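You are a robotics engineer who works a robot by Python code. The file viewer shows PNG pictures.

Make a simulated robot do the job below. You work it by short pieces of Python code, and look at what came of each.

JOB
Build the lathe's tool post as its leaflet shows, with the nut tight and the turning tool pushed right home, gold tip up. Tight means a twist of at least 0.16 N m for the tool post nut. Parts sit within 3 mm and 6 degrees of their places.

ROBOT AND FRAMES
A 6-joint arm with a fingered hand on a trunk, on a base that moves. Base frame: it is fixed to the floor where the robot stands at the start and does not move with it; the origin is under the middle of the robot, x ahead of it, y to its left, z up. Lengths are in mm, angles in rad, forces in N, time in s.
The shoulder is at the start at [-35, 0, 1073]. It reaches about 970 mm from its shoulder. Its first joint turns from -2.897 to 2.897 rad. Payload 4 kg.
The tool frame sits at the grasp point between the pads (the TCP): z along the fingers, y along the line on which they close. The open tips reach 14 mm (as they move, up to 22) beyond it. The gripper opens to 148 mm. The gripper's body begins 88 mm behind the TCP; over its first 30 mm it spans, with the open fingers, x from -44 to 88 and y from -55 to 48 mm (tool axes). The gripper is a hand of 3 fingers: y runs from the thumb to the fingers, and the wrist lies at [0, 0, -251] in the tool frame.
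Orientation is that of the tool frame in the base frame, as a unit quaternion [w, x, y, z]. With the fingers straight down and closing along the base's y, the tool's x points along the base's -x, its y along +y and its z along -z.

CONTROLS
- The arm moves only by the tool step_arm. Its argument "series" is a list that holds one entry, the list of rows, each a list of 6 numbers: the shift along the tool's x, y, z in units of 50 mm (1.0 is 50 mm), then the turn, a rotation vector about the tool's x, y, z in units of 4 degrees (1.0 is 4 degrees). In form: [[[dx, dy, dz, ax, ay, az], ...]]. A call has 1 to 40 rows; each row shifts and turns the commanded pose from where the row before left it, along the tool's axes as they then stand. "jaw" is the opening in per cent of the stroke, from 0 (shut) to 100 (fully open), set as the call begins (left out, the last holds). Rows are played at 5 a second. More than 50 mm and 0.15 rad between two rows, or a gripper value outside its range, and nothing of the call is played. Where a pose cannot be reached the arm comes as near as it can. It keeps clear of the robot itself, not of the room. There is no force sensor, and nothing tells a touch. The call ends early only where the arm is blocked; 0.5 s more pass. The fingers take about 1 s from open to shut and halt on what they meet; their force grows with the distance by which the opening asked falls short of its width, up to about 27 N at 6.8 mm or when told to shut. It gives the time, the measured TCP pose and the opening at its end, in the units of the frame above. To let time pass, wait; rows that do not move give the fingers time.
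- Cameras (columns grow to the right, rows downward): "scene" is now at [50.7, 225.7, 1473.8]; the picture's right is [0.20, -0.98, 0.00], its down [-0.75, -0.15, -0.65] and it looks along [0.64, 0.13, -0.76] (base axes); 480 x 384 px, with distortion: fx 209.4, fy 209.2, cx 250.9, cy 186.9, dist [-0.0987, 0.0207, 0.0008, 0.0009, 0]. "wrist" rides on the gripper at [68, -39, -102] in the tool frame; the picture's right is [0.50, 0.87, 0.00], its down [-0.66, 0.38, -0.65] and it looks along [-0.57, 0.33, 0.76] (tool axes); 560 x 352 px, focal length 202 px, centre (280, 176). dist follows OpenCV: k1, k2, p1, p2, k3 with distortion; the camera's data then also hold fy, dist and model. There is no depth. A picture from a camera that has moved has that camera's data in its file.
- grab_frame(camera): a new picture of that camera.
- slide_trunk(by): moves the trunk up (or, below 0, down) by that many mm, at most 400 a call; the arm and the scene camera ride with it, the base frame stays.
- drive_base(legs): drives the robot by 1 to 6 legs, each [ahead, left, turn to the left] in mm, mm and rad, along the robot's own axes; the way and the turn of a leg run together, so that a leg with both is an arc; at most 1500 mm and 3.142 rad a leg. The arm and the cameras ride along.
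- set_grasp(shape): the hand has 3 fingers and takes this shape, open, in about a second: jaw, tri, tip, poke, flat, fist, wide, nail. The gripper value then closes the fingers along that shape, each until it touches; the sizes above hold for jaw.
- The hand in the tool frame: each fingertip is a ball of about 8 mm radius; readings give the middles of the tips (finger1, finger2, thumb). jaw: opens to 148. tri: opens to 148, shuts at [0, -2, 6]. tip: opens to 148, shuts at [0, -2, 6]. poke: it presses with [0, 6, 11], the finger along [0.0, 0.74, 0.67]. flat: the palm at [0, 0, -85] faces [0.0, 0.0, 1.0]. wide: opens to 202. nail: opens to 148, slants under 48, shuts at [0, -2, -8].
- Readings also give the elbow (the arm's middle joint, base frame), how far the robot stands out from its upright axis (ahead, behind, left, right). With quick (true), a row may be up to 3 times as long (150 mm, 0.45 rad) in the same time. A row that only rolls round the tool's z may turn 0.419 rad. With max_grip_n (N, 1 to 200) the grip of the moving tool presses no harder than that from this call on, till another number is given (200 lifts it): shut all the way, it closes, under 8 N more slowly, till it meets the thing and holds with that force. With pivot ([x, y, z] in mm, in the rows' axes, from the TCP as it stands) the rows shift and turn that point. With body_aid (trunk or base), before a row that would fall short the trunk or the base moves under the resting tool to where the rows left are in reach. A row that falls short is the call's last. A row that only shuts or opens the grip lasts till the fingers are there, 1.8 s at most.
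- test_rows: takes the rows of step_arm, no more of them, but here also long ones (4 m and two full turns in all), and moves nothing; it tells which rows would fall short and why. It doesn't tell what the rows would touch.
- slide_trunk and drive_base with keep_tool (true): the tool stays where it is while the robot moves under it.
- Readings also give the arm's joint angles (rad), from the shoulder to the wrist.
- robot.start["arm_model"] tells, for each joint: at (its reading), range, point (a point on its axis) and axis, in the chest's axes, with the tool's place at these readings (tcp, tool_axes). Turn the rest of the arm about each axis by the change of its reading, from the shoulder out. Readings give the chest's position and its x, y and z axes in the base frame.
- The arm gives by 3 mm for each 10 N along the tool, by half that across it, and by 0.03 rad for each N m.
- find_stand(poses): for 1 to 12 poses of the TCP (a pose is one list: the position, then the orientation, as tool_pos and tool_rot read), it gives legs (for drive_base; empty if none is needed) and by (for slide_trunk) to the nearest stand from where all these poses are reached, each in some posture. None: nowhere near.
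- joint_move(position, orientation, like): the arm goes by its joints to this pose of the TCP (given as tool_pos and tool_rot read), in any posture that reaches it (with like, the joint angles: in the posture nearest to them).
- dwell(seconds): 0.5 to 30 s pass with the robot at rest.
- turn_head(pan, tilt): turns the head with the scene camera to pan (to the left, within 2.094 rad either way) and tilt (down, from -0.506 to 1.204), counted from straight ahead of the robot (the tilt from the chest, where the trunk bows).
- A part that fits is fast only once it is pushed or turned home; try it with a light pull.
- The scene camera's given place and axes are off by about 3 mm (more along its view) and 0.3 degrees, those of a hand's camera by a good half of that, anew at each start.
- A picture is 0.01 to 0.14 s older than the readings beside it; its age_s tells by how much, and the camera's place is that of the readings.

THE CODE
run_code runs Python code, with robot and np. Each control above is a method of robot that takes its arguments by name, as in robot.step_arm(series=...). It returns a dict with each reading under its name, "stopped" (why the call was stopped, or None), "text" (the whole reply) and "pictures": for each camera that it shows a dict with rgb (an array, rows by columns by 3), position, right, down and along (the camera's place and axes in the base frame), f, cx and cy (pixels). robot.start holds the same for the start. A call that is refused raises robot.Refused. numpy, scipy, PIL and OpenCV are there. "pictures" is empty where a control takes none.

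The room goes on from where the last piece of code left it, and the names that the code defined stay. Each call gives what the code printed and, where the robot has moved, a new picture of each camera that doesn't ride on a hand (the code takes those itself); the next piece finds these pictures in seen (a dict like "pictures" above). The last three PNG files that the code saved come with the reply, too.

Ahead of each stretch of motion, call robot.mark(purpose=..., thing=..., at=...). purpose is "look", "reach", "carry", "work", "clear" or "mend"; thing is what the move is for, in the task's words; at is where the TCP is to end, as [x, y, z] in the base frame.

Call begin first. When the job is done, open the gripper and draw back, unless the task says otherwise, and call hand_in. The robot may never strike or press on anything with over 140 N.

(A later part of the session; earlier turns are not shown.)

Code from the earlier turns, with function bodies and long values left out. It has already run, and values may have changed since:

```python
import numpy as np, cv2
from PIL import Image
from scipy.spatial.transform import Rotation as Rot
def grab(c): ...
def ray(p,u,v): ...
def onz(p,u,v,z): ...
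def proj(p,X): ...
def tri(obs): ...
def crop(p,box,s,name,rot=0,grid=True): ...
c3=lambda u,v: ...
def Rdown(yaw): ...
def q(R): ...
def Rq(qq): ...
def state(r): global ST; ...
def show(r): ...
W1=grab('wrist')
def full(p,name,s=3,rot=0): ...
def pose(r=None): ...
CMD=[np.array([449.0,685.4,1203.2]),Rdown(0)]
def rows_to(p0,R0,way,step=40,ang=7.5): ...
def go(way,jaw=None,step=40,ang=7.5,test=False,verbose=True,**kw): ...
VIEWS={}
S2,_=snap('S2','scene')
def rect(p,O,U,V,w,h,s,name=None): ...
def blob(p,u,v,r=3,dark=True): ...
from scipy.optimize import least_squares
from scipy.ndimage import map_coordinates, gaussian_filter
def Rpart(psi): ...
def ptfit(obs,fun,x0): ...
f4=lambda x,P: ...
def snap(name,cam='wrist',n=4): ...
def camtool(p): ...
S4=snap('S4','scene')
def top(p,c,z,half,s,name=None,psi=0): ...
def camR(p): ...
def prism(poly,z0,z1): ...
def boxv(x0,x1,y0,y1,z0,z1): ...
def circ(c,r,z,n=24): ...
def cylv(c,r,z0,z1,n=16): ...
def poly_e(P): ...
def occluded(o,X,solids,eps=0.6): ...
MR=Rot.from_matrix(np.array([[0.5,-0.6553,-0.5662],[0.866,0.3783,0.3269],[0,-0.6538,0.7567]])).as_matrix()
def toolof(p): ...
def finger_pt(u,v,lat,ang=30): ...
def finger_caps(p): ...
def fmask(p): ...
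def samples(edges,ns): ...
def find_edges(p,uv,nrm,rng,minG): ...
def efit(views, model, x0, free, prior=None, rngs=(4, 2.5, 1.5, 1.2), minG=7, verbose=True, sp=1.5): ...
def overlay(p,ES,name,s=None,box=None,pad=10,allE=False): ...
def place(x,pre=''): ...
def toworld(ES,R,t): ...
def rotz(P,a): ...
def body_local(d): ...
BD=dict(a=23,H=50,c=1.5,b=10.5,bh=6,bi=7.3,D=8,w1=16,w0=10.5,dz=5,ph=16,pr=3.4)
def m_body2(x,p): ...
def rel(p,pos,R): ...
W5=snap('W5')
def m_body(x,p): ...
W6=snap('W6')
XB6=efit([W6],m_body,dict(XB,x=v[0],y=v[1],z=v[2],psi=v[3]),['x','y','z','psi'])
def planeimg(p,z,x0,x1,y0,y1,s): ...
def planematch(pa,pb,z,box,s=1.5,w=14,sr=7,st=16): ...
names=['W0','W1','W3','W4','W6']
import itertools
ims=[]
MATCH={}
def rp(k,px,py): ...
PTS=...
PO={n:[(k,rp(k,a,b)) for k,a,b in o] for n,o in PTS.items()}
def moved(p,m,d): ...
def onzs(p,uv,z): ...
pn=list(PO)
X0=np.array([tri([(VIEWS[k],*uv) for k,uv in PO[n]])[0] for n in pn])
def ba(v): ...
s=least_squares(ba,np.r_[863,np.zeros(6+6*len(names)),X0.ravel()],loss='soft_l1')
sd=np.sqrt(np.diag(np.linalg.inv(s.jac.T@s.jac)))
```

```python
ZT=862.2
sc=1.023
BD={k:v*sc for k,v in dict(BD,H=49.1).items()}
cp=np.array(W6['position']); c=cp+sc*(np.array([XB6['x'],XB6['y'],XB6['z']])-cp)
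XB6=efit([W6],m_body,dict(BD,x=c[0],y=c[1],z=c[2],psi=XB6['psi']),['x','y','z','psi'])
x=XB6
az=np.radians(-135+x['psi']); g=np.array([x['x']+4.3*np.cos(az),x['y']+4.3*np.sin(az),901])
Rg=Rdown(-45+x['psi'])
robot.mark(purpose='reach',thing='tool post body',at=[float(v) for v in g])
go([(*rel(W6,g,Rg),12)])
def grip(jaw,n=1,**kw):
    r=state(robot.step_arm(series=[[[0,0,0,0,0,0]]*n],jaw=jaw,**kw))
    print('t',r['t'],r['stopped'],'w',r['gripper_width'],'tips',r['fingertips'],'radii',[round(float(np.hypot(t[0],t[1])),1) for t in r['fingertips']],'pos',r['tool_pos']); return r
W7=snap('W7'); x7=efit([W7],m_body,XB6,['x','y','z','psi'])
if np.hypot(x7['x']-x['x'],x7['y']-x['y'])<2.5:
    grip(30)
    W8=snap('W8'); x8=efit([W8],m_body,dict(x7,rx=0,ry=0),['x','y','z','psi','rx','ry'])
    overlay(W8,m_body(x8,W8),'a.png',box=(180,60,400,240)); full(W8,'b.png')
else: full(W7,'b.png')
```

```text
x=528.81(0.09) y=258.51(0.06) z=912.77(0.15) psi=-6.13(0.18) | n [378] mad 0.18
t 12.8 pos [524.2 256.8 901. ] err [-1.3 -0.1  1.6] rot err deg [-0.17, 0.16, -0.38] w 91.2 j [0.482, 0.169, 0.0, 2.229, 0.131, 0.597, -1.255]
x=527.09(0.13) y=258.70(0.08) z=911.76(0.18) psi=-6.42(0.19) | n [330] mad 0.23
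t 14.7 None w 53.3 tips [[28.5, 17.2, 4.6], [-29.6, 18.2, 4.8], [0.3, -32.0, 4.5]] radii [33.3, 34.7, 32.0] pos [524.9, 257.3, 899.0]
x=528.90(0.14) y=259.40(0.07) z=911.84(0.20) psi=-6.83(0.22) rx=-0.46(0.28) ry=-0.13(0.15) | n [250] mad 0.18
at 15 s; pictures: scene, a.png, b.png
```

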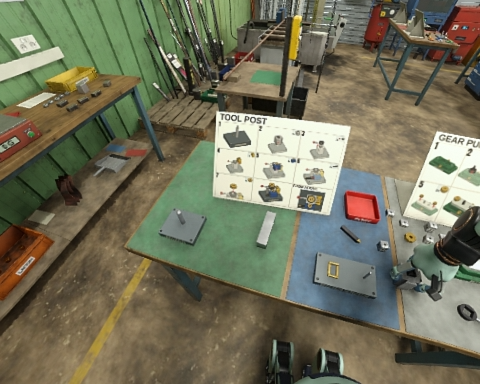

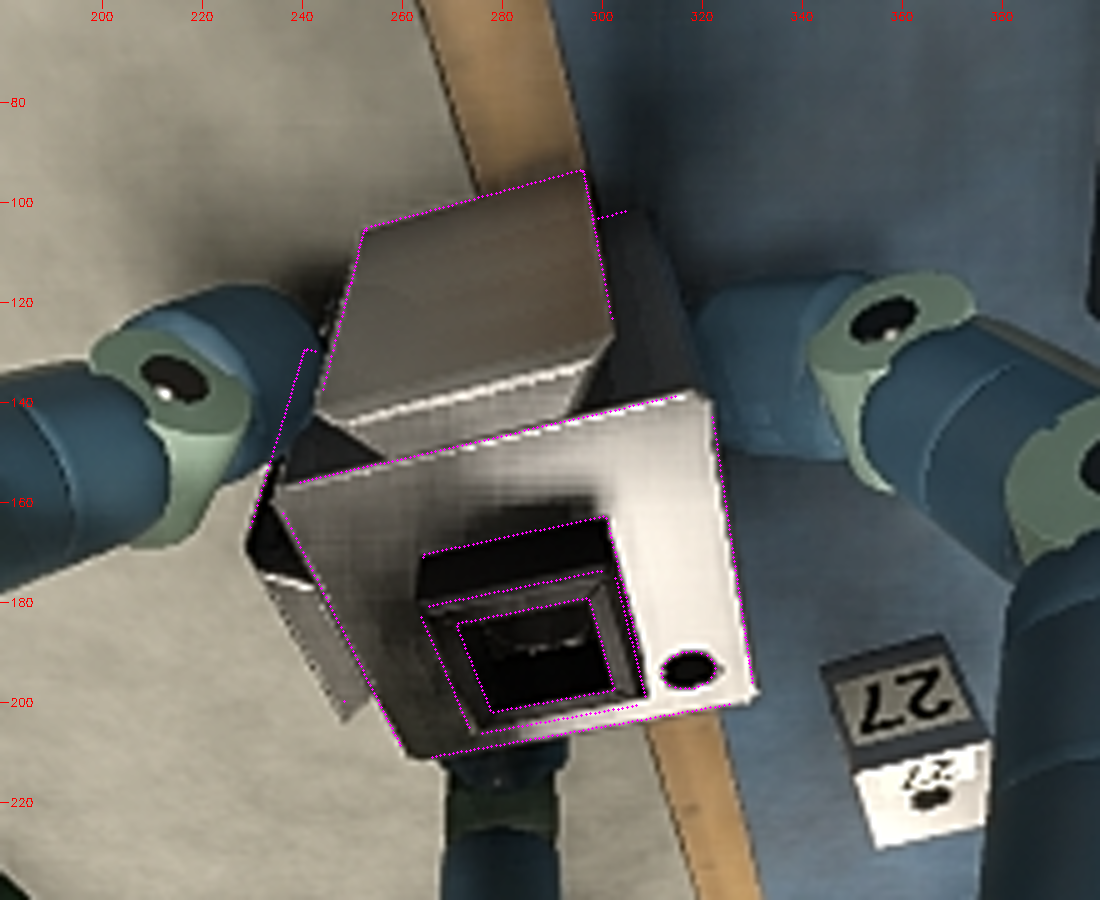

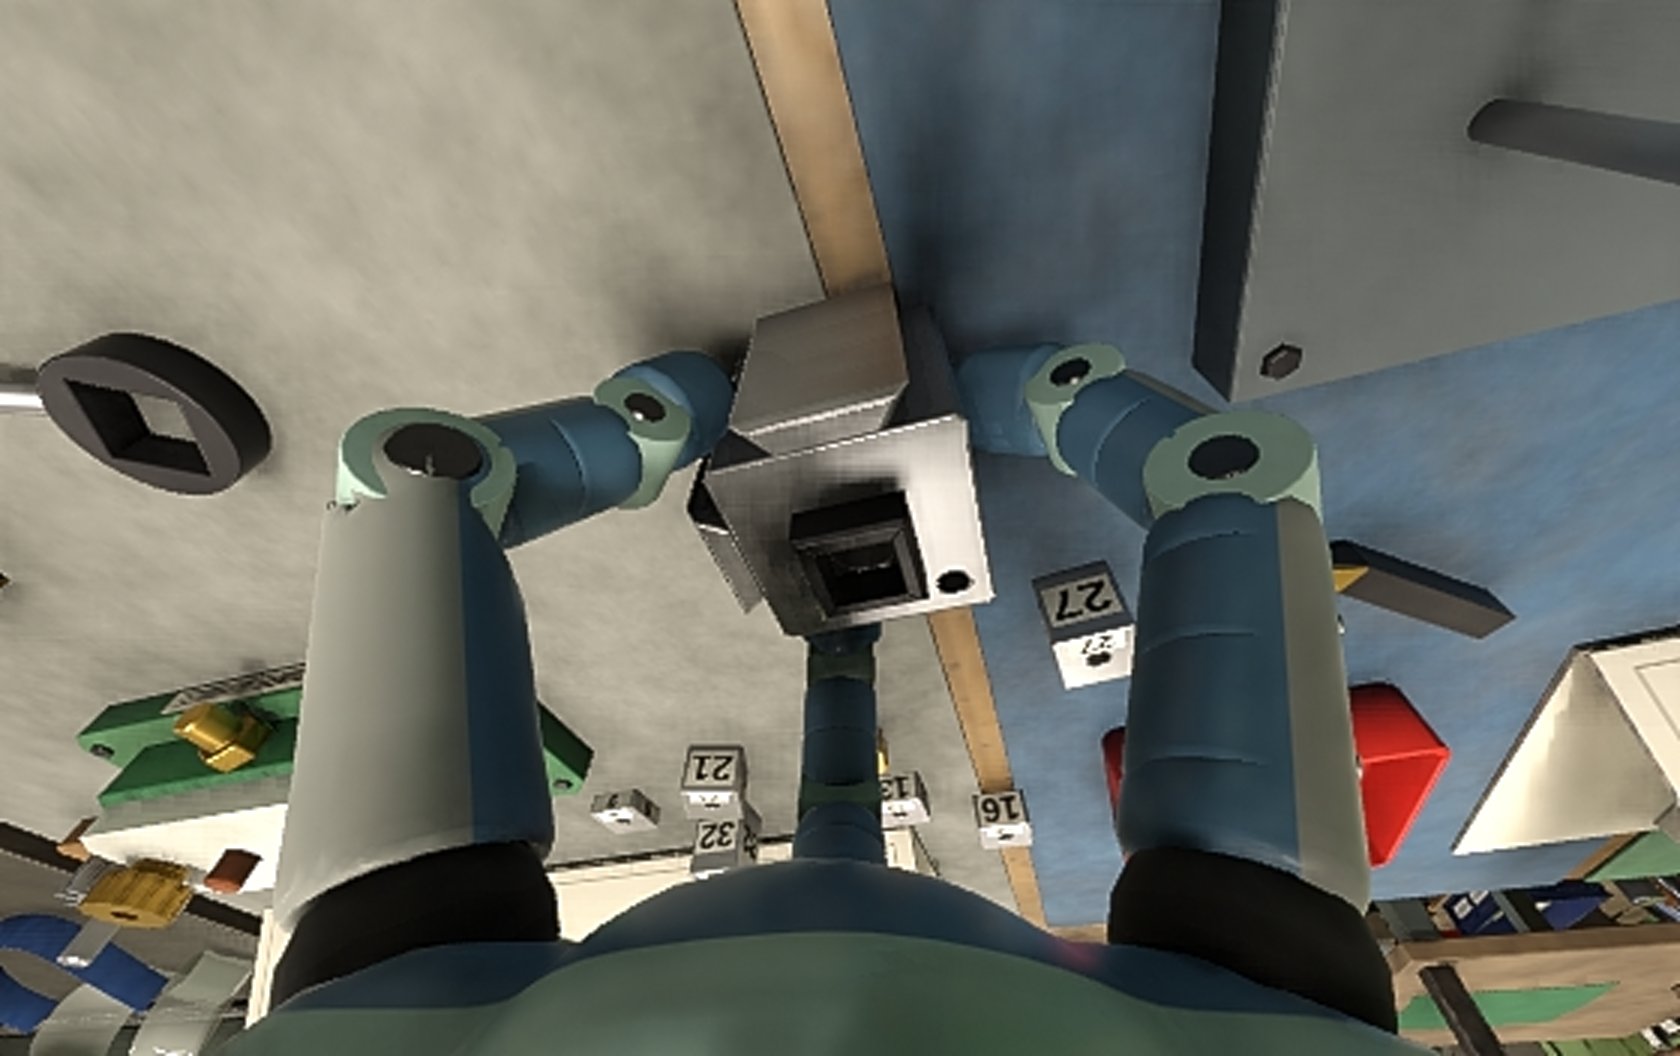

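```python
robot.mark(purpose='carry',thing='tool post body',at=[562,938,921])
p0,R0=CMD
Rc=Rdown(-48.8)
go([(p0+[0,0,20],R0,20),(p0+[3,15,70],R0,30),([535,340,1008],R0),([562,850,1012],Rc,45)])
W9=snap('W9'); S9=snap('S9','scene')
def inhand(x,p):
    R,t=place(x); tp,tR=toolof(p); return tR.inv().as_matrix()@R, tR.inv().apply(t-tp)
def fromhand(h,p,x):
    tp,tR=toolof(p); R=tR.as_matrix()@h[0]; t=tR.apply(h[1])+tp
    psi=np.degrees(np.arctan2(R[1,0],R[0,0]))+90; rv=np.degrees((Rot.from_matrix(R)*Rpart(psi).inv()).as_rotvec())
    return dict(x,x=t[0],y=t[1],z=t[2],psi=psi+rv[2],rx=rv[0],ry=rv[1])
P6=['x','y','z','psi','rx','ry']
h8=inhand(x8,W8); x9=efit([W9],m_body,fromhand(h8,W9,x8),P6); h9=inhand(x9,W9); print(h8[1],h9[1])
full(W9,'a.png'); crop(W9,(290,0,460,130),7,'b.png')
```

```text
t 18.6 pos [ 561.2  850.8 1012.8] err [-0.8  0.8  0.8] rot err deg [-0.21, 0.09, -0.23] w 53.2 j [-0.901, 0.466, 0.0, 1.403, -0.147, 1.175, 0.234]
x=562.18(0.13) y=853.11(0.07) z=1027.24(0.20) psi=-3.04(0.23) rx=-0.35(0.28) ry=-1.41(0.12) | n [262] mad 0.16
[  0.4   4.6 -13.1] [  1.    3.  -13.5]
at 19 s; pictures: scene, a.png, b.png
```

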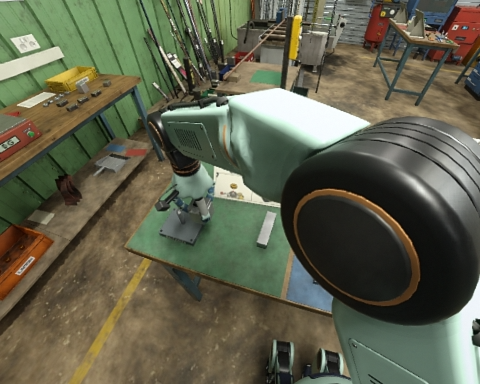

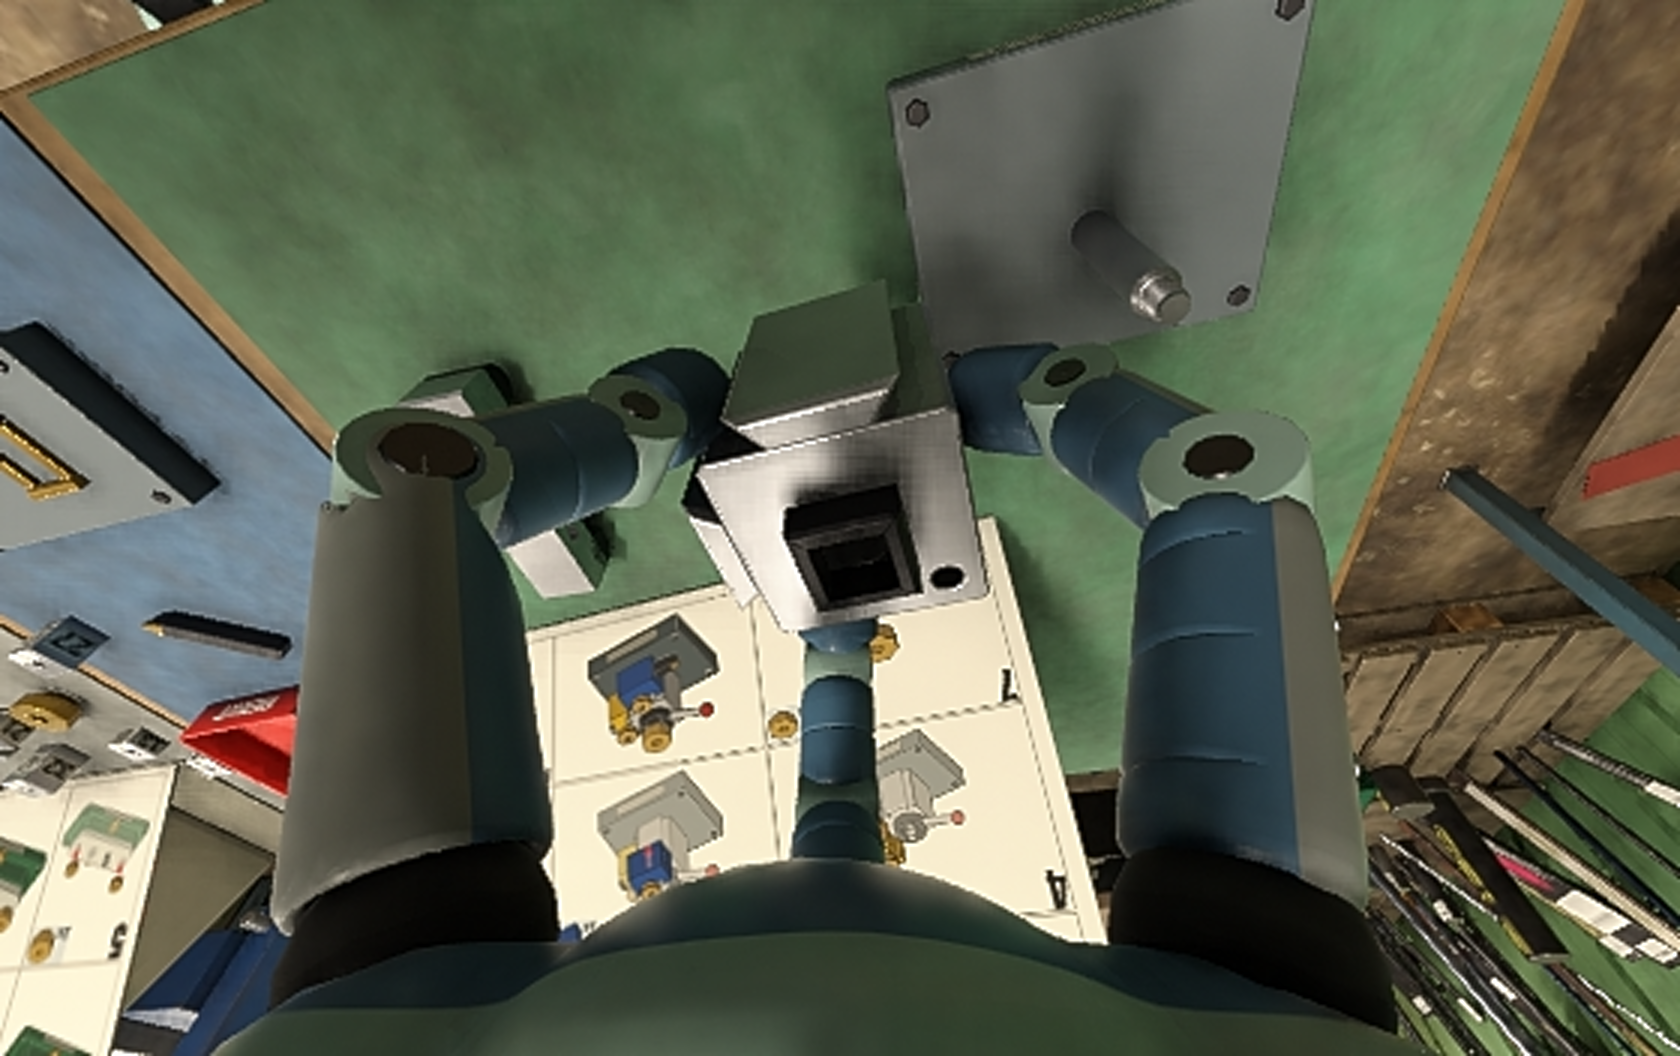

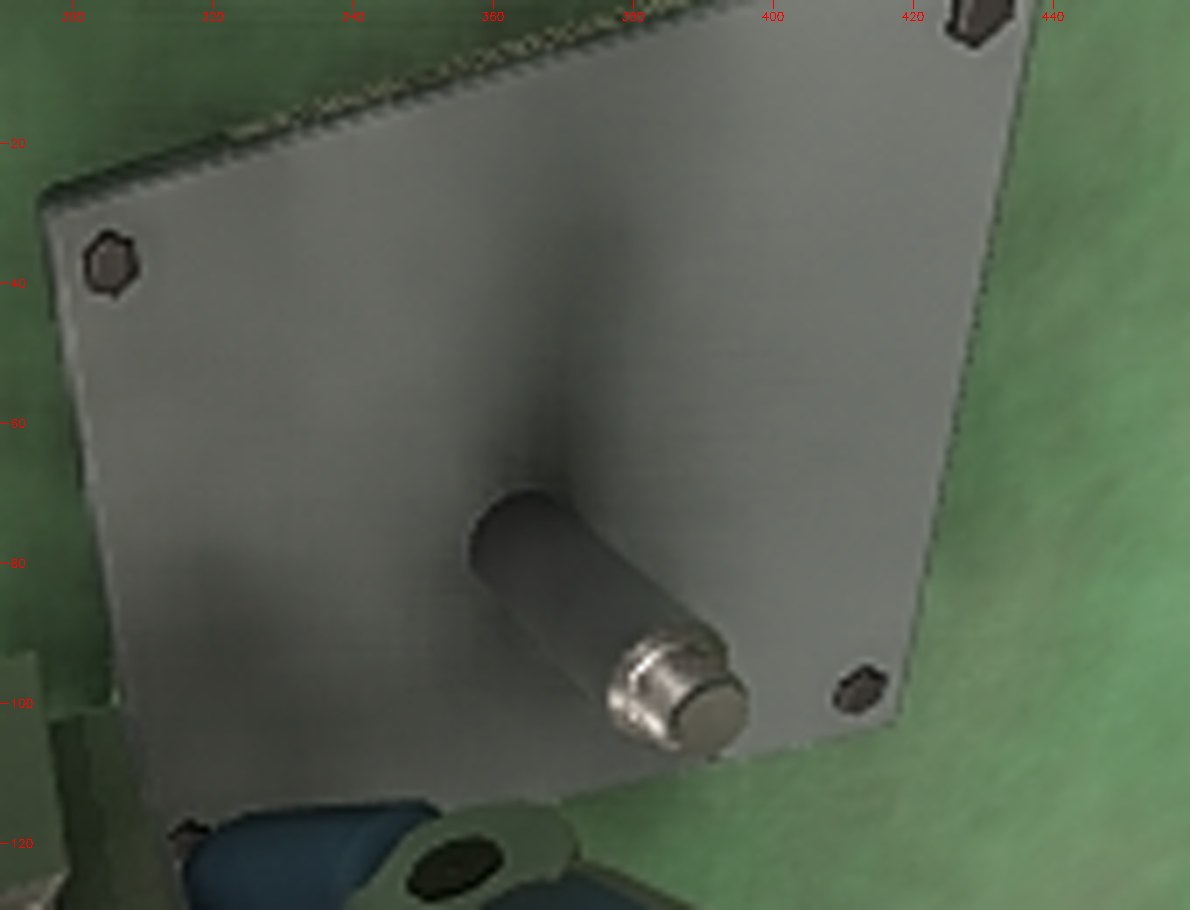

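```python
def cyl_sil(c,r,z0,z1,o):
    d=np.array(o[:2])-np.array(c); L=np.linalg.norm(d); a0=np.arctan2(d[1],d[0]); da=np.arccos(min(1,r/L))
    return [(np.array([c[0]+r*np.cos(a0+s*da),c[1]+r*np.sin(a0+s*da),z0]),np.array([c[0]+r*np.cos(a0+s*da),c[1]+r*np.sin(a0+s*da),z1])) for s in(1,-1)]
def plate_local(d,o):
    # origin: foot of the stud
    A,B,sy,T=d['A'],d['B'],d['sy'],d['T']; y0,y1=-B-sy,B-sy
    S=[boxv(-A,A,y0,y1,-T,0),cylv((0,0),d['sr'],0,d['sh']),cylv((0,0),d['tr'],d['sh'],d['th'])]
    E=[]
    for z in (0,-T):
        E+=[(np.array(a,float),np.array(b,float)) for a,b in [([-A+2,y0,z],[A-2,y0,z]),([-A+2,y1,z],[A-2,y1,z]),([A,y0+2,z],[A,y1-2,z]),([-A,y0+2,z],[-A,y1-2,z])]]
    for sx in(-1,1):
        for yy in (y0+d['si'],y1-d['si']): E+=poly_e(circ((sx*(A-d['si']),yy),d['scr'],d['scz'],8))
    E+=poly_e(circ((0,0),d['sr'],0,16))+cyl_sil((0,0),d['sr'],0,d['sh']-2,o)+poly_e(circ((0,0),d['tr']-0.3,d['th'],12))
    return E,S
def m_plate(x,p):
    R,t=place(x); return toworld(plate_local(x,R.T@(np.array(p['position'])-t)),R,t)
PD=dict(A=61.5,B=51.2,sy=6.2,T=20,sr=6.5,sh=58,tr=4,th=70,si=8.2,scr=3.6,scz=0.8)
obs=[(W9,[53.3,-49.2,0],(305.5,37)),(W9,[-53.3,36.8,0],(412.5,98.3)),(W9,[-53.3,-49.2,0],(429.6,1.5)),(W9,[53.3,36.8,0],(316.5,119.5)),(W9,[0,0,0],(364.5,78))]
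v,r=ptfit(obs,f4,[571,941,883,-4.5]);print(v,r)
XP=efit([W9],m_plate,dict(PD,x=v[0],y=v[1],z=v[2],psi=v[3]),['x','y','z','psi','th'],minG=4)
XP=efit([W9],m_plate,XP,['x','y','z','psi','th','B','sy','sr','tr','si','scr'],minG=4,rngs=(2,1.5,1.2))
overlay(W9,m_plate(XP,W9),'a.png')
X2=efit([W9,W1,S2,S4],m_plate,XP,['x','y','z','psi','th','A','B','sy','sr','tr','si','scr','T'],minG=4,rngs=(2,1.5,1.2))
overlay(W1,m_plate(X2,W1),'b.png');overlay(S4,m_plate(X2,S4),'c.png')
```

```text
[572.5 939.2 886.6  -5.1] [[ 0.5  0.1]
 [-0.4  0.8]
 [ 0.  -0.5]
 [ 0.7  0.7]
 [-0.9 -0.9]]
x=573.19(0.10) y=939.84(0.14) z=881.68(0.31) psi=-4.83(0.14) th=73.99(0.65) | n [316] mad 0.18
x=573.46(0.45) y=939.82(0.15) z=881.76(0.33) psi=-4.80(0.14) th=73.50(0.80) B=51.11(0.20) sy=6.48(0.45) sr=6.95(0.29) tr=4.36(0.33) si=7.39(0.18) scr=4.00(0.19) | n [336] mad 0.17
x=572.57(0.36) y=939.50(0.19) z=883.08(0.53) psi=-4.80(0.12) th=72.23(0.51) A=61.16(0.14) B=50.69(0.20) sy=6.22(0.33) sr=6.71(0.23) tr=4.92(0.22) si=7.35(0.20) scr=3.94(0.19) T=19.28(0.68) | n [344, 206, 133, 138] mad 0.16
at 19 s; pictures: a.png, b.png, c.png
```

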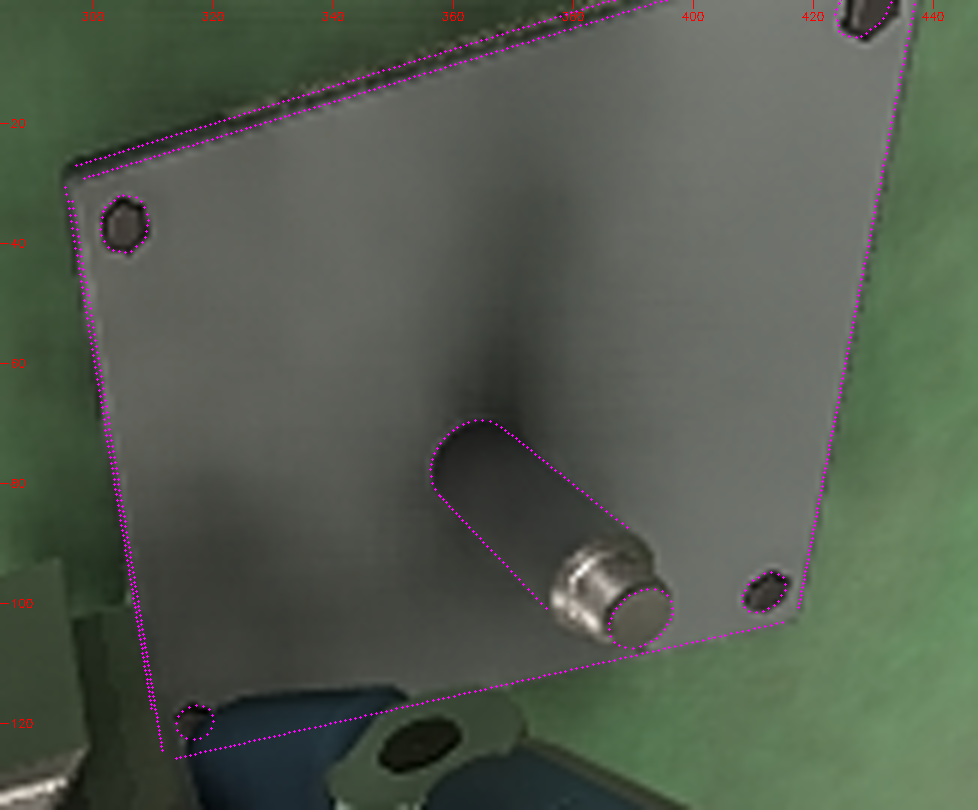

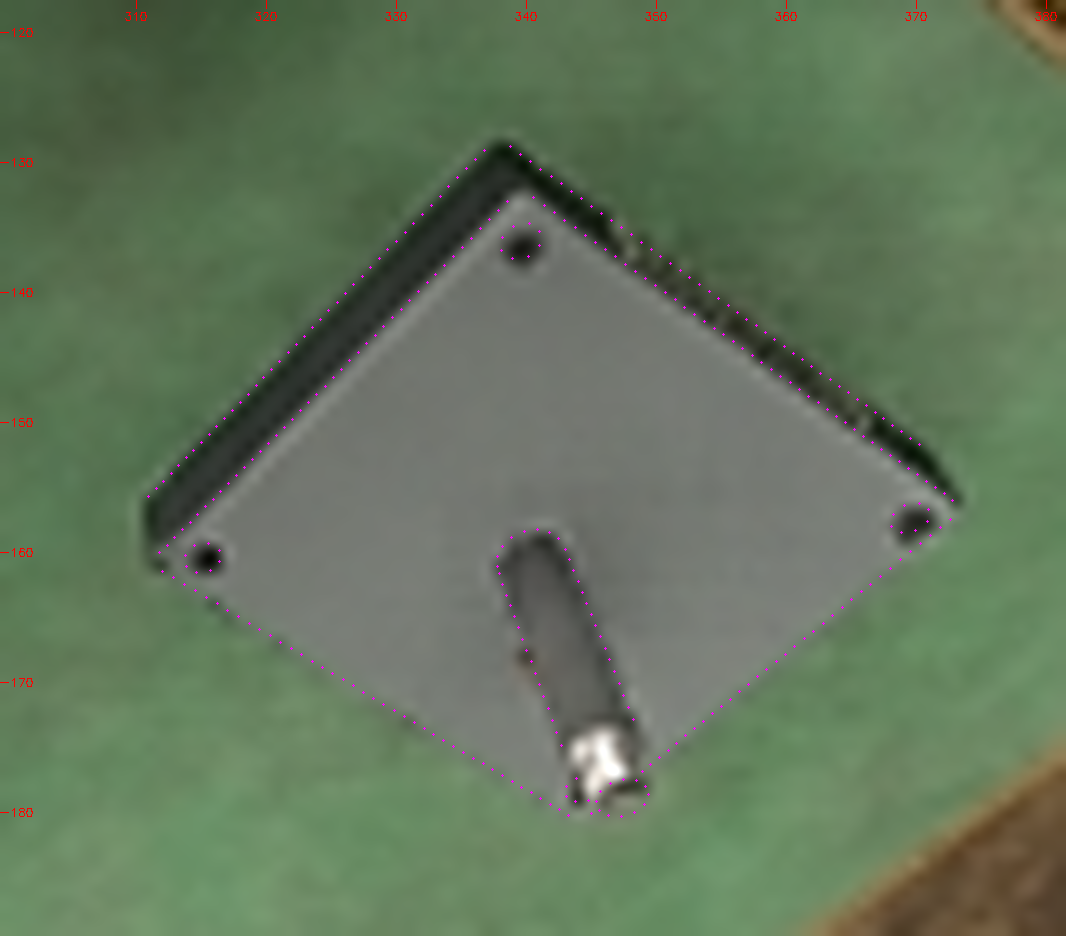

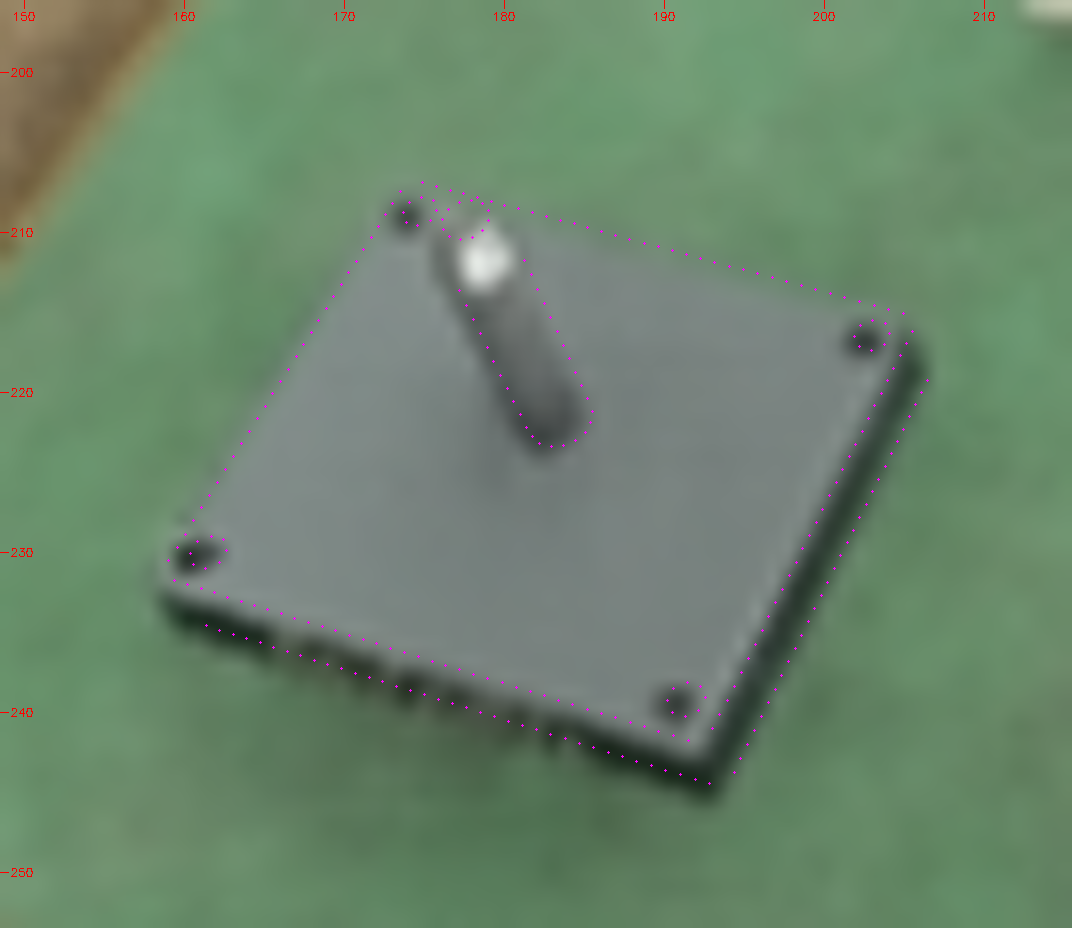

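```python
PD={k:XP[k] for k in PD}
def servo(p,xh,xd):
    # command pose that takes the held part from pose xh to pose xd (both as seen from view p)
    Rh,th=place(xh);Rd,td=place(xd); dR=Rot.from_matrix(Rd@Rh.T); tp,tR=toolof(p)
    return rel(p,td+dR.apply(tp-th),dR*tR)
def tgt(x,y,z,psi,rx=0,ry=0): return dict(x=x,y=y,z=z,psi=psi,rx=rx,ry=ry)
H=BD['H']
w=servo(W9,x9,tgt(XP['x'],XP['y'],XP['z']+73.5+H+8,XP['psi'],-0.35,-0.1)); print(w[0])
go([(w[0]+[0,-25,8],w[1],35),(*w,20)])
W10=snap('W10')
x10=efit([W10],m_body,fromhand(h9,W10,x9),P6); h10=inhand(x10,W10); print(h10[1])
def withocc(model,other):
    return lambda x,p:(lambda a:(a[0],a[1]+other[1]))(model(x,p))
XP10=efit([W10],withocc(m_plate,m_body(x10,W10)),XP,['x','y','z','psi'],minG=4)
a=m_plate(XP10,W10);b=m_body(x10,W10)
overlay(W10,(a[0]+b[0],a[1]+b[1]),'a.png',box=(180,0,400,230)); full(W10,'b.png')
```

```text
[572.9 936.8 998.3]
t 19.9 pos [572.1 937.9 999.2] err [-0.8  1.1  0.9] rot err deg [-0.03, 0.09, -0.01] w 53.5 j [-0.963, 0.723, 0.0, 1.002, -0.124, 1.333, 0.297]
x=574.89(0.12) y=939.36(0.08) z=1009.94(0.18) psi=-4.75(0.29) rx=-1.31(0.42) ry=0.10(0.13) | n [264] mad 0.18
[  0.3   2.6 -12.4]
x=575.14(0.10) y=939.55(0.09) z=880.69(0.31) psi=-5.03(0.12) | n [207] mad 0.17
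at 20 s; pictures: scene, a.png, b.png
```

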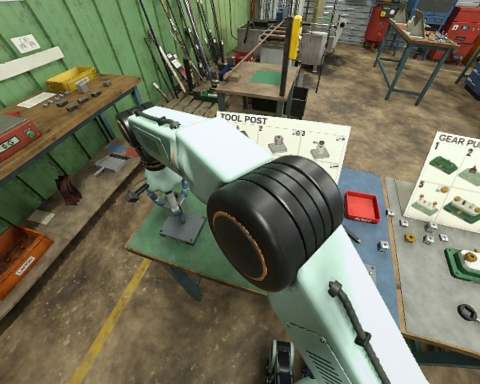

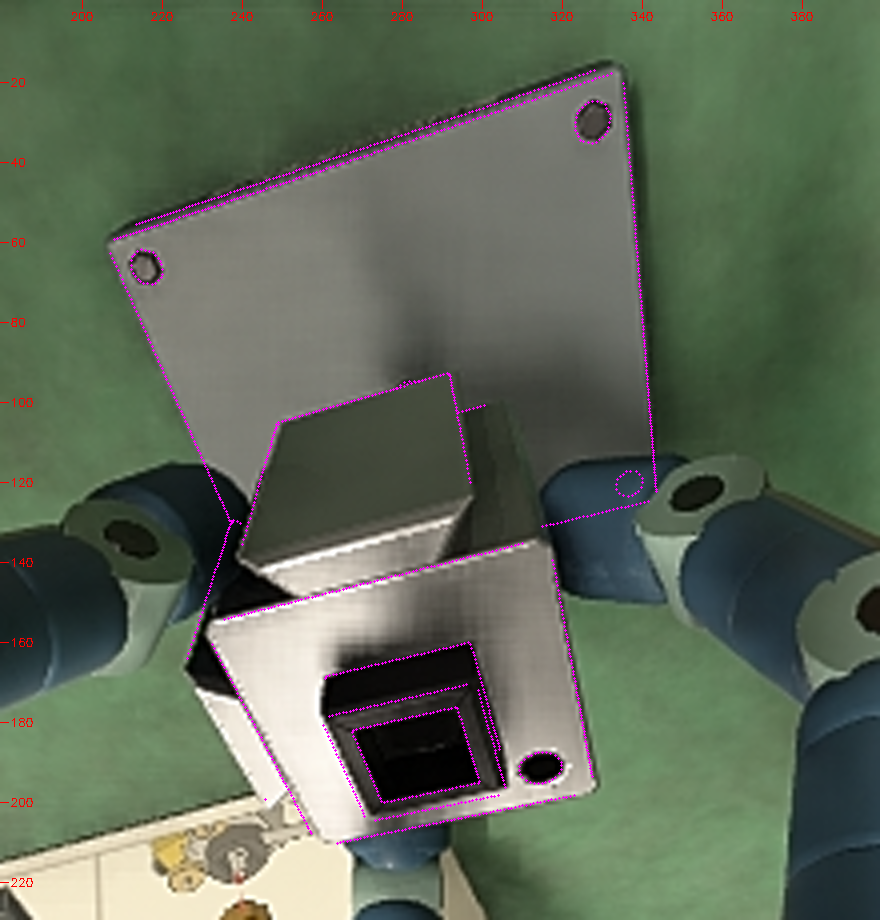

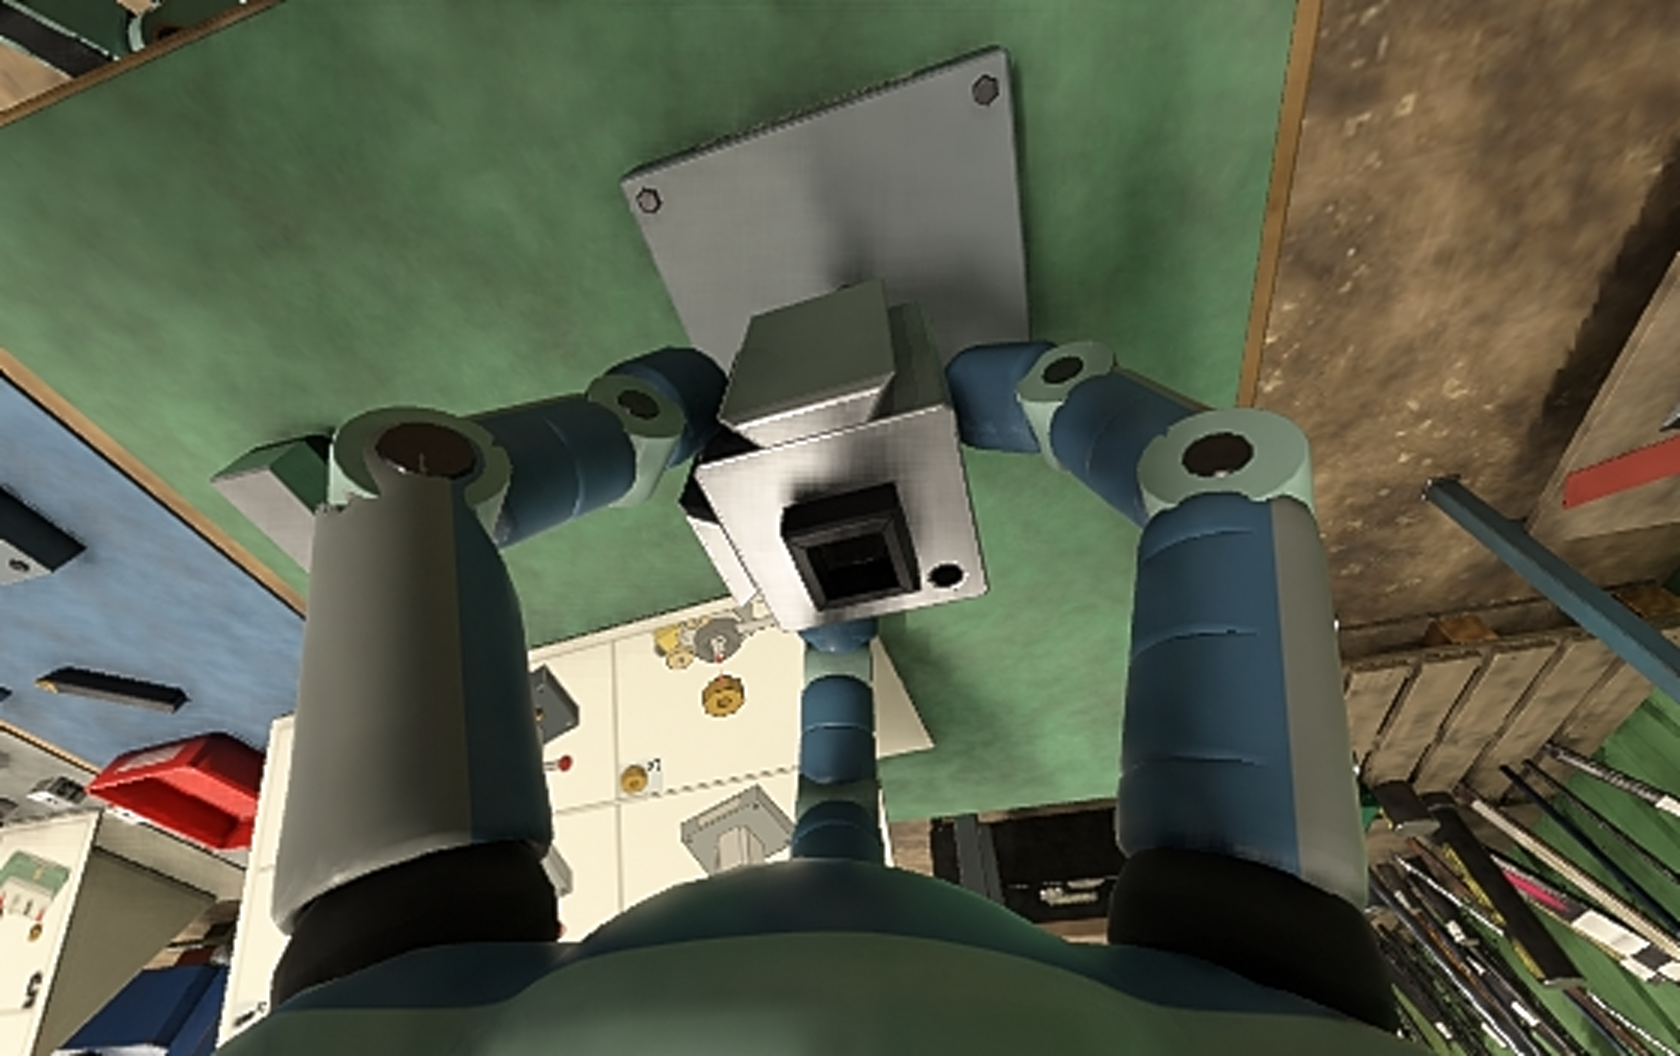

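```python
print([ (k,VIEWS[k]['tips'].tolist()) for k in ('W8','W9','W10')])
X=XP10
xh=dict(x10,z=x10['z']+0.5)
w1=servo(W10,xh,tgt(X['x'],X['y'],xh['z']-3,X['psi']+0.1,-0.4,-0.1))
w2=servo(W10,xh,tgt(X['x'],X['y'],X['z']+H+42,X['psi']+0.1,-0.4,-0.1))
go([(*w1,5),(*w2,6)])
def check_body(name,h,XPp):
    p=snap(name)
    xb=efit([p],m_body,fromhand(h,p,x10),P6); hh=inhand(xb,p)
    xp=efit([p],withocc(m_plate,m_body(xb,p)),XPp,['x','y','z','psi'],minG=4)
    print('inhand',hh[1],'gap',round(xb['z']-H-xp['z'],1),'dxy',round(xb['x']-xp['x'],2),round(xb['y']-xp['y'],2),'dpsi',round(xb['psi']-xp['psi'],2),'tips',p['tips'].tolist(),'camerr',toolof(p)[0]-p['cmd'][0])
    a=m_plate(xp,p);b=m_body(xb,p); overlay(p,(a[0]+b[0],a[1]+b[1]),'a.png',box=(160,0,420,240))
    return p,xb,hh,xp
W11,x11,h11,XP11=check_body('W11',h10,XP10)
```

```text
[('W8', [[28.5, 17.2, 4.6], [-29.6, 18.2, 4.8], [0.3, -32.0, 4.5]]), ('W9', [[27.9, 15.8, 5.4], [-29.2, 16.7, 4.2], [-0.1, -33.5, 4.3]]), ('W10', [[27.6, 14.3, 4.5], [-28.8, 15.7, 5.1], [-0.1, -33.5, 4.3]])]
t 21.5 pos [571.8 937.9 961. ] err [-1.4  0.7  0.3] rot err deg [-0.12, 0.15, -0.2] w 52.9 j [-0.951, 0.737, 0.0, 1.082, -0.117, 1.227, 0.3]
x=574.03(0.14) y=937.92(0.09) z=973.44(0.22) psi=-4.11(0.28) rx=1.13(0.32) ry=-0.12(0.16) | n [260] mad 0.22
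x=575.34(0.07) y=938.64(0.10) z=882.05(0.31) psi=-4.91(0.10) | n [189] mad 0.17
inhand [  0.1   1.6 -11.8] gap 41.2 dxy -1.3 -0.71 dpsi 0.8 tips [[28.8, 13.6, 4.7], [-28.8, 15.7, 5.1], [0.0, -34.0, 4.8]] camerr [-0.6 -0.2  0.9]
at 22 s; pictures: scene, a.png
```

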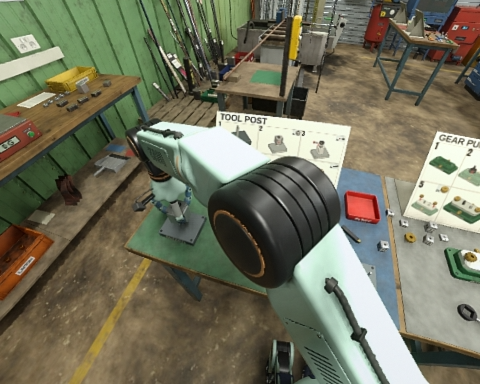

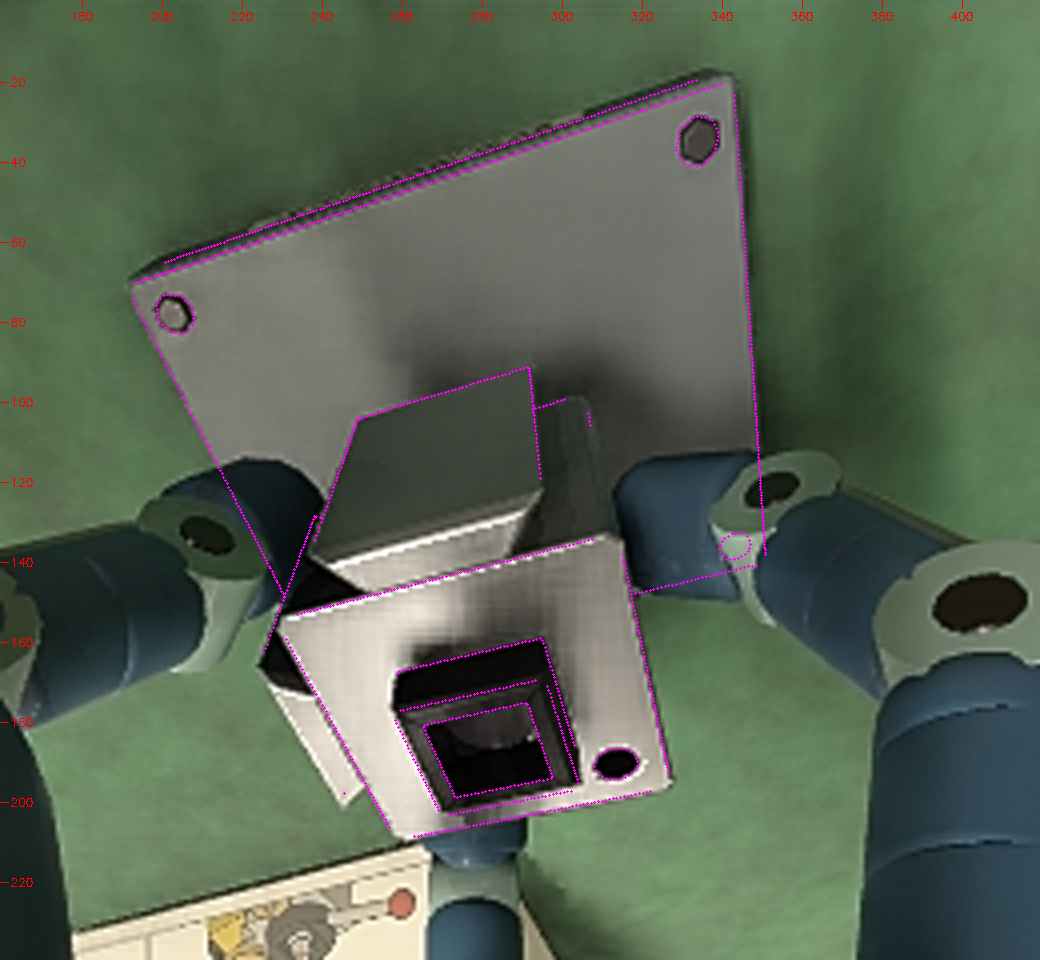

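```python
X=XP11
w1=servo(W11,x11,tgt(X['x']-0.6,X['y']-0.1,x11['z']-6,X['psi']+0.1,0.6,-0.1))
w2=servo(W11,x11,tgt(X['x']-0.6,X['y']-0.1,X['z']+H+12,X['psi']+0.1,0.6,-0.1))
go([(*w1,7),(*w2,8)])
W12,x12,h12,XP12=check_body('W12',h11,XP11)
```

```text
t 22.7 pos [571.8 939.3 933. ] err [-2.1  1.6  1.4] rot err deg [-0.16, 0.27, 0.25] w 52.9 j [-0.948, 0.771, 0.0, 1.101, -0.127, 1.18, 0.316]
x=573.99(0.12) y=938.94(0.09) z=945.19(0.19) psi=-3.54(0.22) rx=1.27(0.23) ry=0.25(0.17) | n [262] mad 0.16
x=575.38(0.05) y=938.99(0.11) z=882.84(0.25) psi=-4.81(0.07) | n [259] mad 0.14
inhand [  0.1   1.1 -11.6] gap 12.1 dxy -1.39 -0.04 dpsi 1.27 tips [[28.8, 13.6, 4.7], [-28.8, 15.7, 5.1], [0.1, -33.9, 6.7]] camerr [-0.9  0.6  2. ]
at 23 s; pictures: scene, a.png
```

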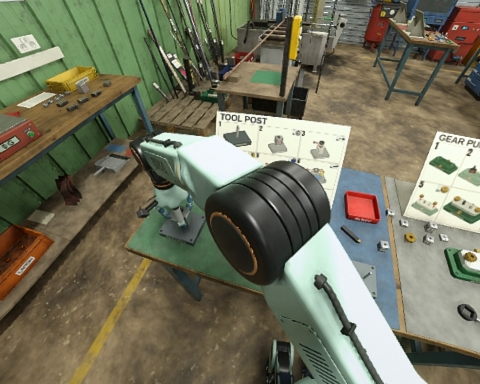

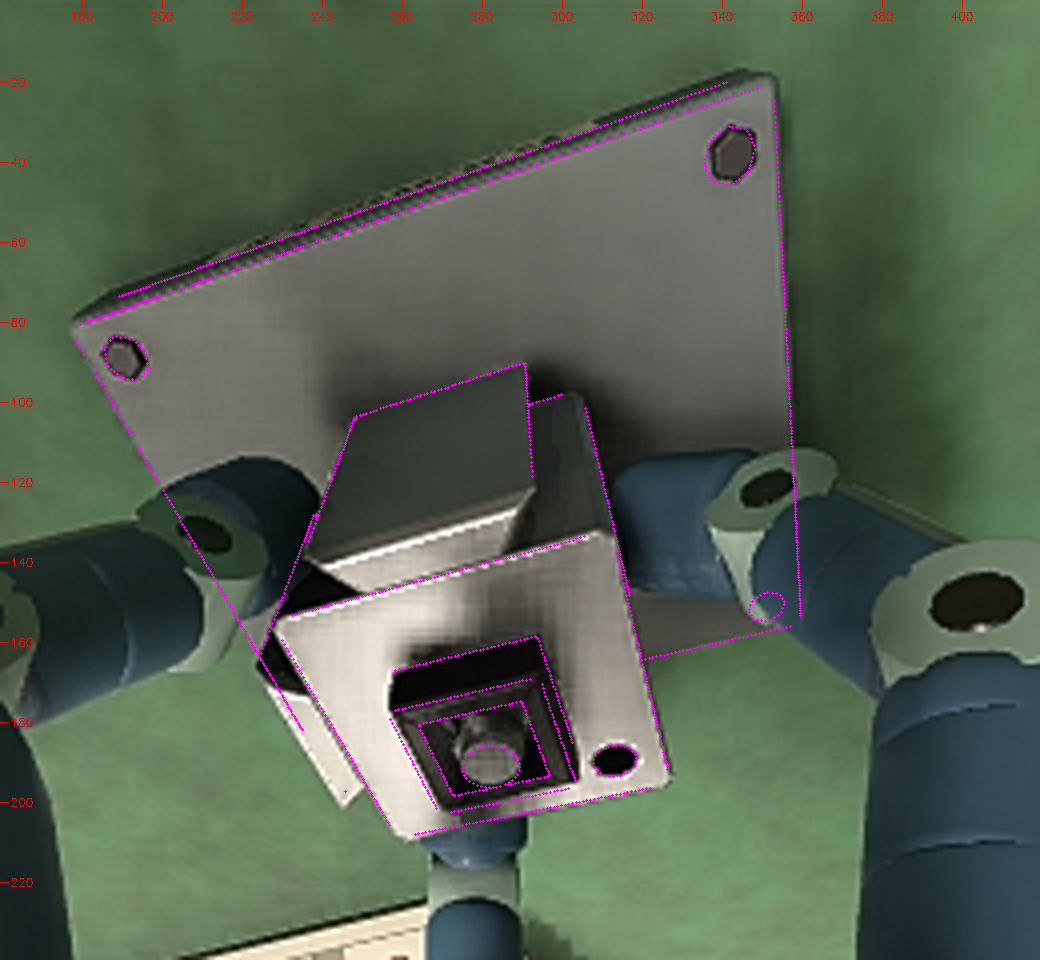

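```python
X=XP12
w1=servo(W12,x12,tgt(x12['x']+0.4,x12['y'],x12['z']-2,X['psi']-0.1,0.9,0.1))
w2=servo(W12,x12,tgt(x12['x']+0.4,x12['y'],X['z']+H-2,X['psi']-0.1,0.9,0.1))
go([(*w1,7),(*w2,4)])
W13,x13,h13,XP13=check_body('W13',h12,XP12)
```

```text
t 24.0 pos [572.7 939.9 922.1] err [-1.6  2.2  4.6] rot err deg [0.16, 0.04, 0.08] w 53.0 j [-0.946, 0.785, 0.0, 1.107, -0.129, 1.161, 0.344]
x=573.39(0.11) y=938.72(0.09) z=933.60(0.18) psi=-4.15(0.21) rx=0.48(0.25) ry=0.05(0.13) | n [267] mad 0.15
x=574.98(0.05) y=939.09(0.10) z=879.85(0.27) psi=-4.81(0.07) | n [297] mad 0.12
inhand [ -0.2   1.  -11.7] gap 3.5 dxy -1.59 -0.37 dpsi 0.66 tips [[29.0, 13.1, 5.0], [-28.8, 15.7, 5.1], [0.4, -33.9, 5.0]] camerr [-2.   0.6  4.5]
at 24 s; pictures: scene, a.png
```

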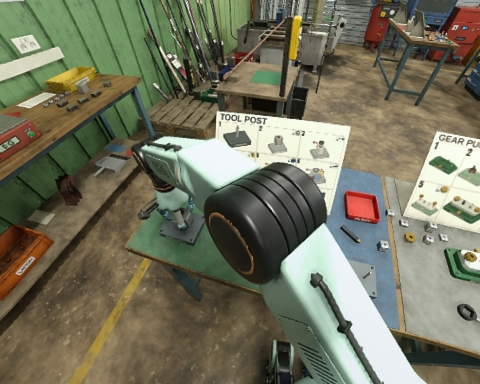

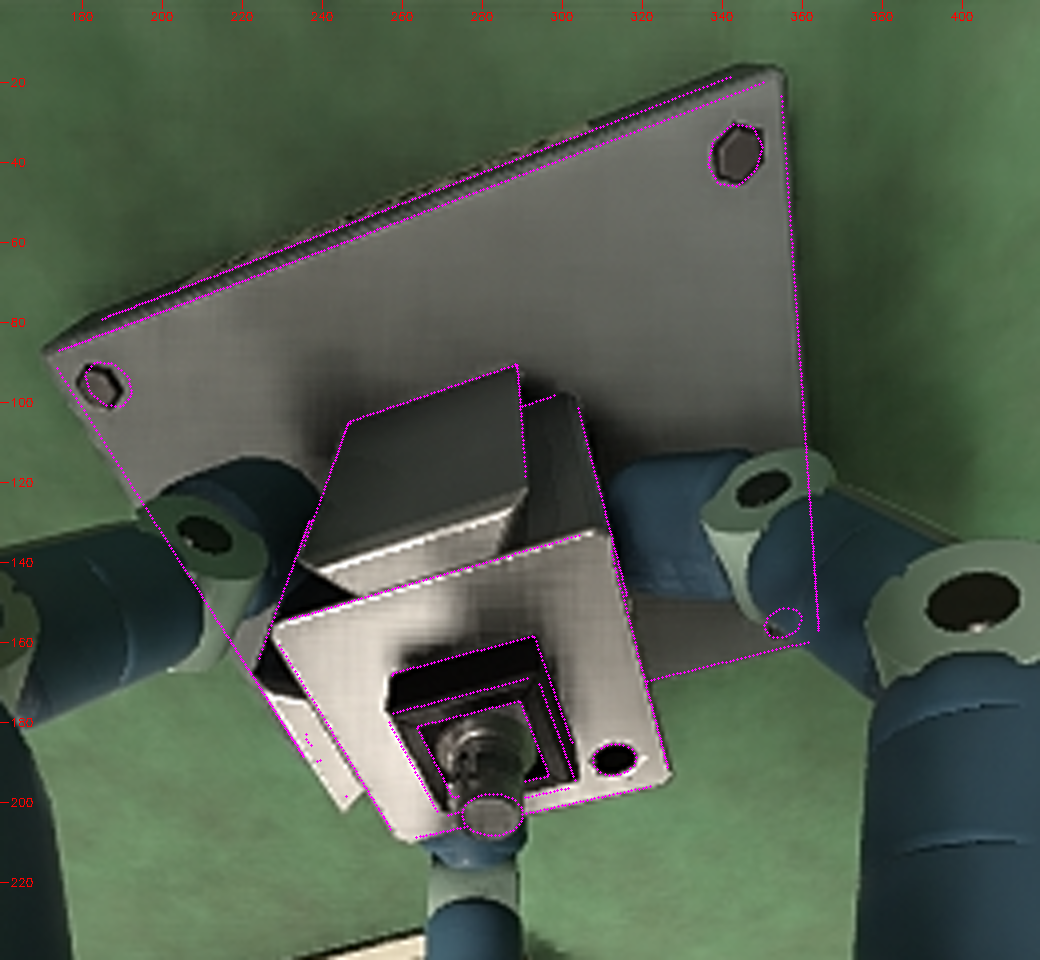

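```python
robot.mark(purpose='clear',thing='tool post body',at=[572,939,990])
p0,R0=CMD
go([(p0+[0,0,2.5],R0)],jaw=56)
print(ST['fingertips'])
```

```text
t 25.1 pos [573.1 937.8 920.6] err [-1.2  0.1  0.6] rot err deg [0.21, 0.15, 0.08] w 83.0 j [-0.944, 0.785, 0.0, 1.114, -0.129, 1.154, 0.342]
[[43.7, 24.2, 4.5], [-43.0, 24.9, 5.3], [-0.5, -50.4, 6.0]]
at 25 s; pictures: scene
```

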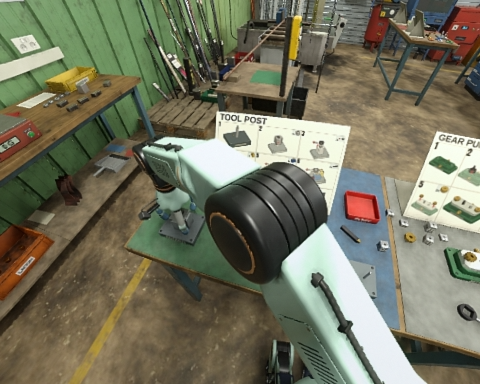

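```python
if ST['gripper_width']>70:
    p0,R0=CMD
    go([(p0+[0,0,25],R0,25),([572,925,992],Rdown(-52),30)])
    W14=snap('W14'); full(W14,'b.png')
    xb=efit([W14],m_body,dict(x13,rx=0,ry=0),['x','y','z','psi'])
    xp=efit([W14],withocc(m_plate,m_body(xb,W14)),XP12,['x','y','z','psi'],minG=4)
    a=m_plate(xp,W14);b=m_body(xb,W14); overlay(W14,(a[0]+b[0],a[1]+b[1]),'a.png')
    crop(W6,(0,75,110,165),10,'c.png')
```

```text
t 26.3 pos [569.8 924.9 991.5] err [-2.2 -0.1 -0.5] rot err deg [0.05, -0.15, -0.05] w 82.9 j [-0.96, 0.675, 0.0, 1.11, -0.145, 1.26, 0.335]
x=574.48(0.16) y=939.44(0.08) z=934.48(0.36) psi=-4.14(0.25) | n [281] mad 0.18
x=576.09(0.08) y=939.36(0.08) z=880.58(0.25) psi=-4.89(0.10) | n [250] mad 0.15
at 26 s; pictures: scene, b.png, a.png, c.png
```

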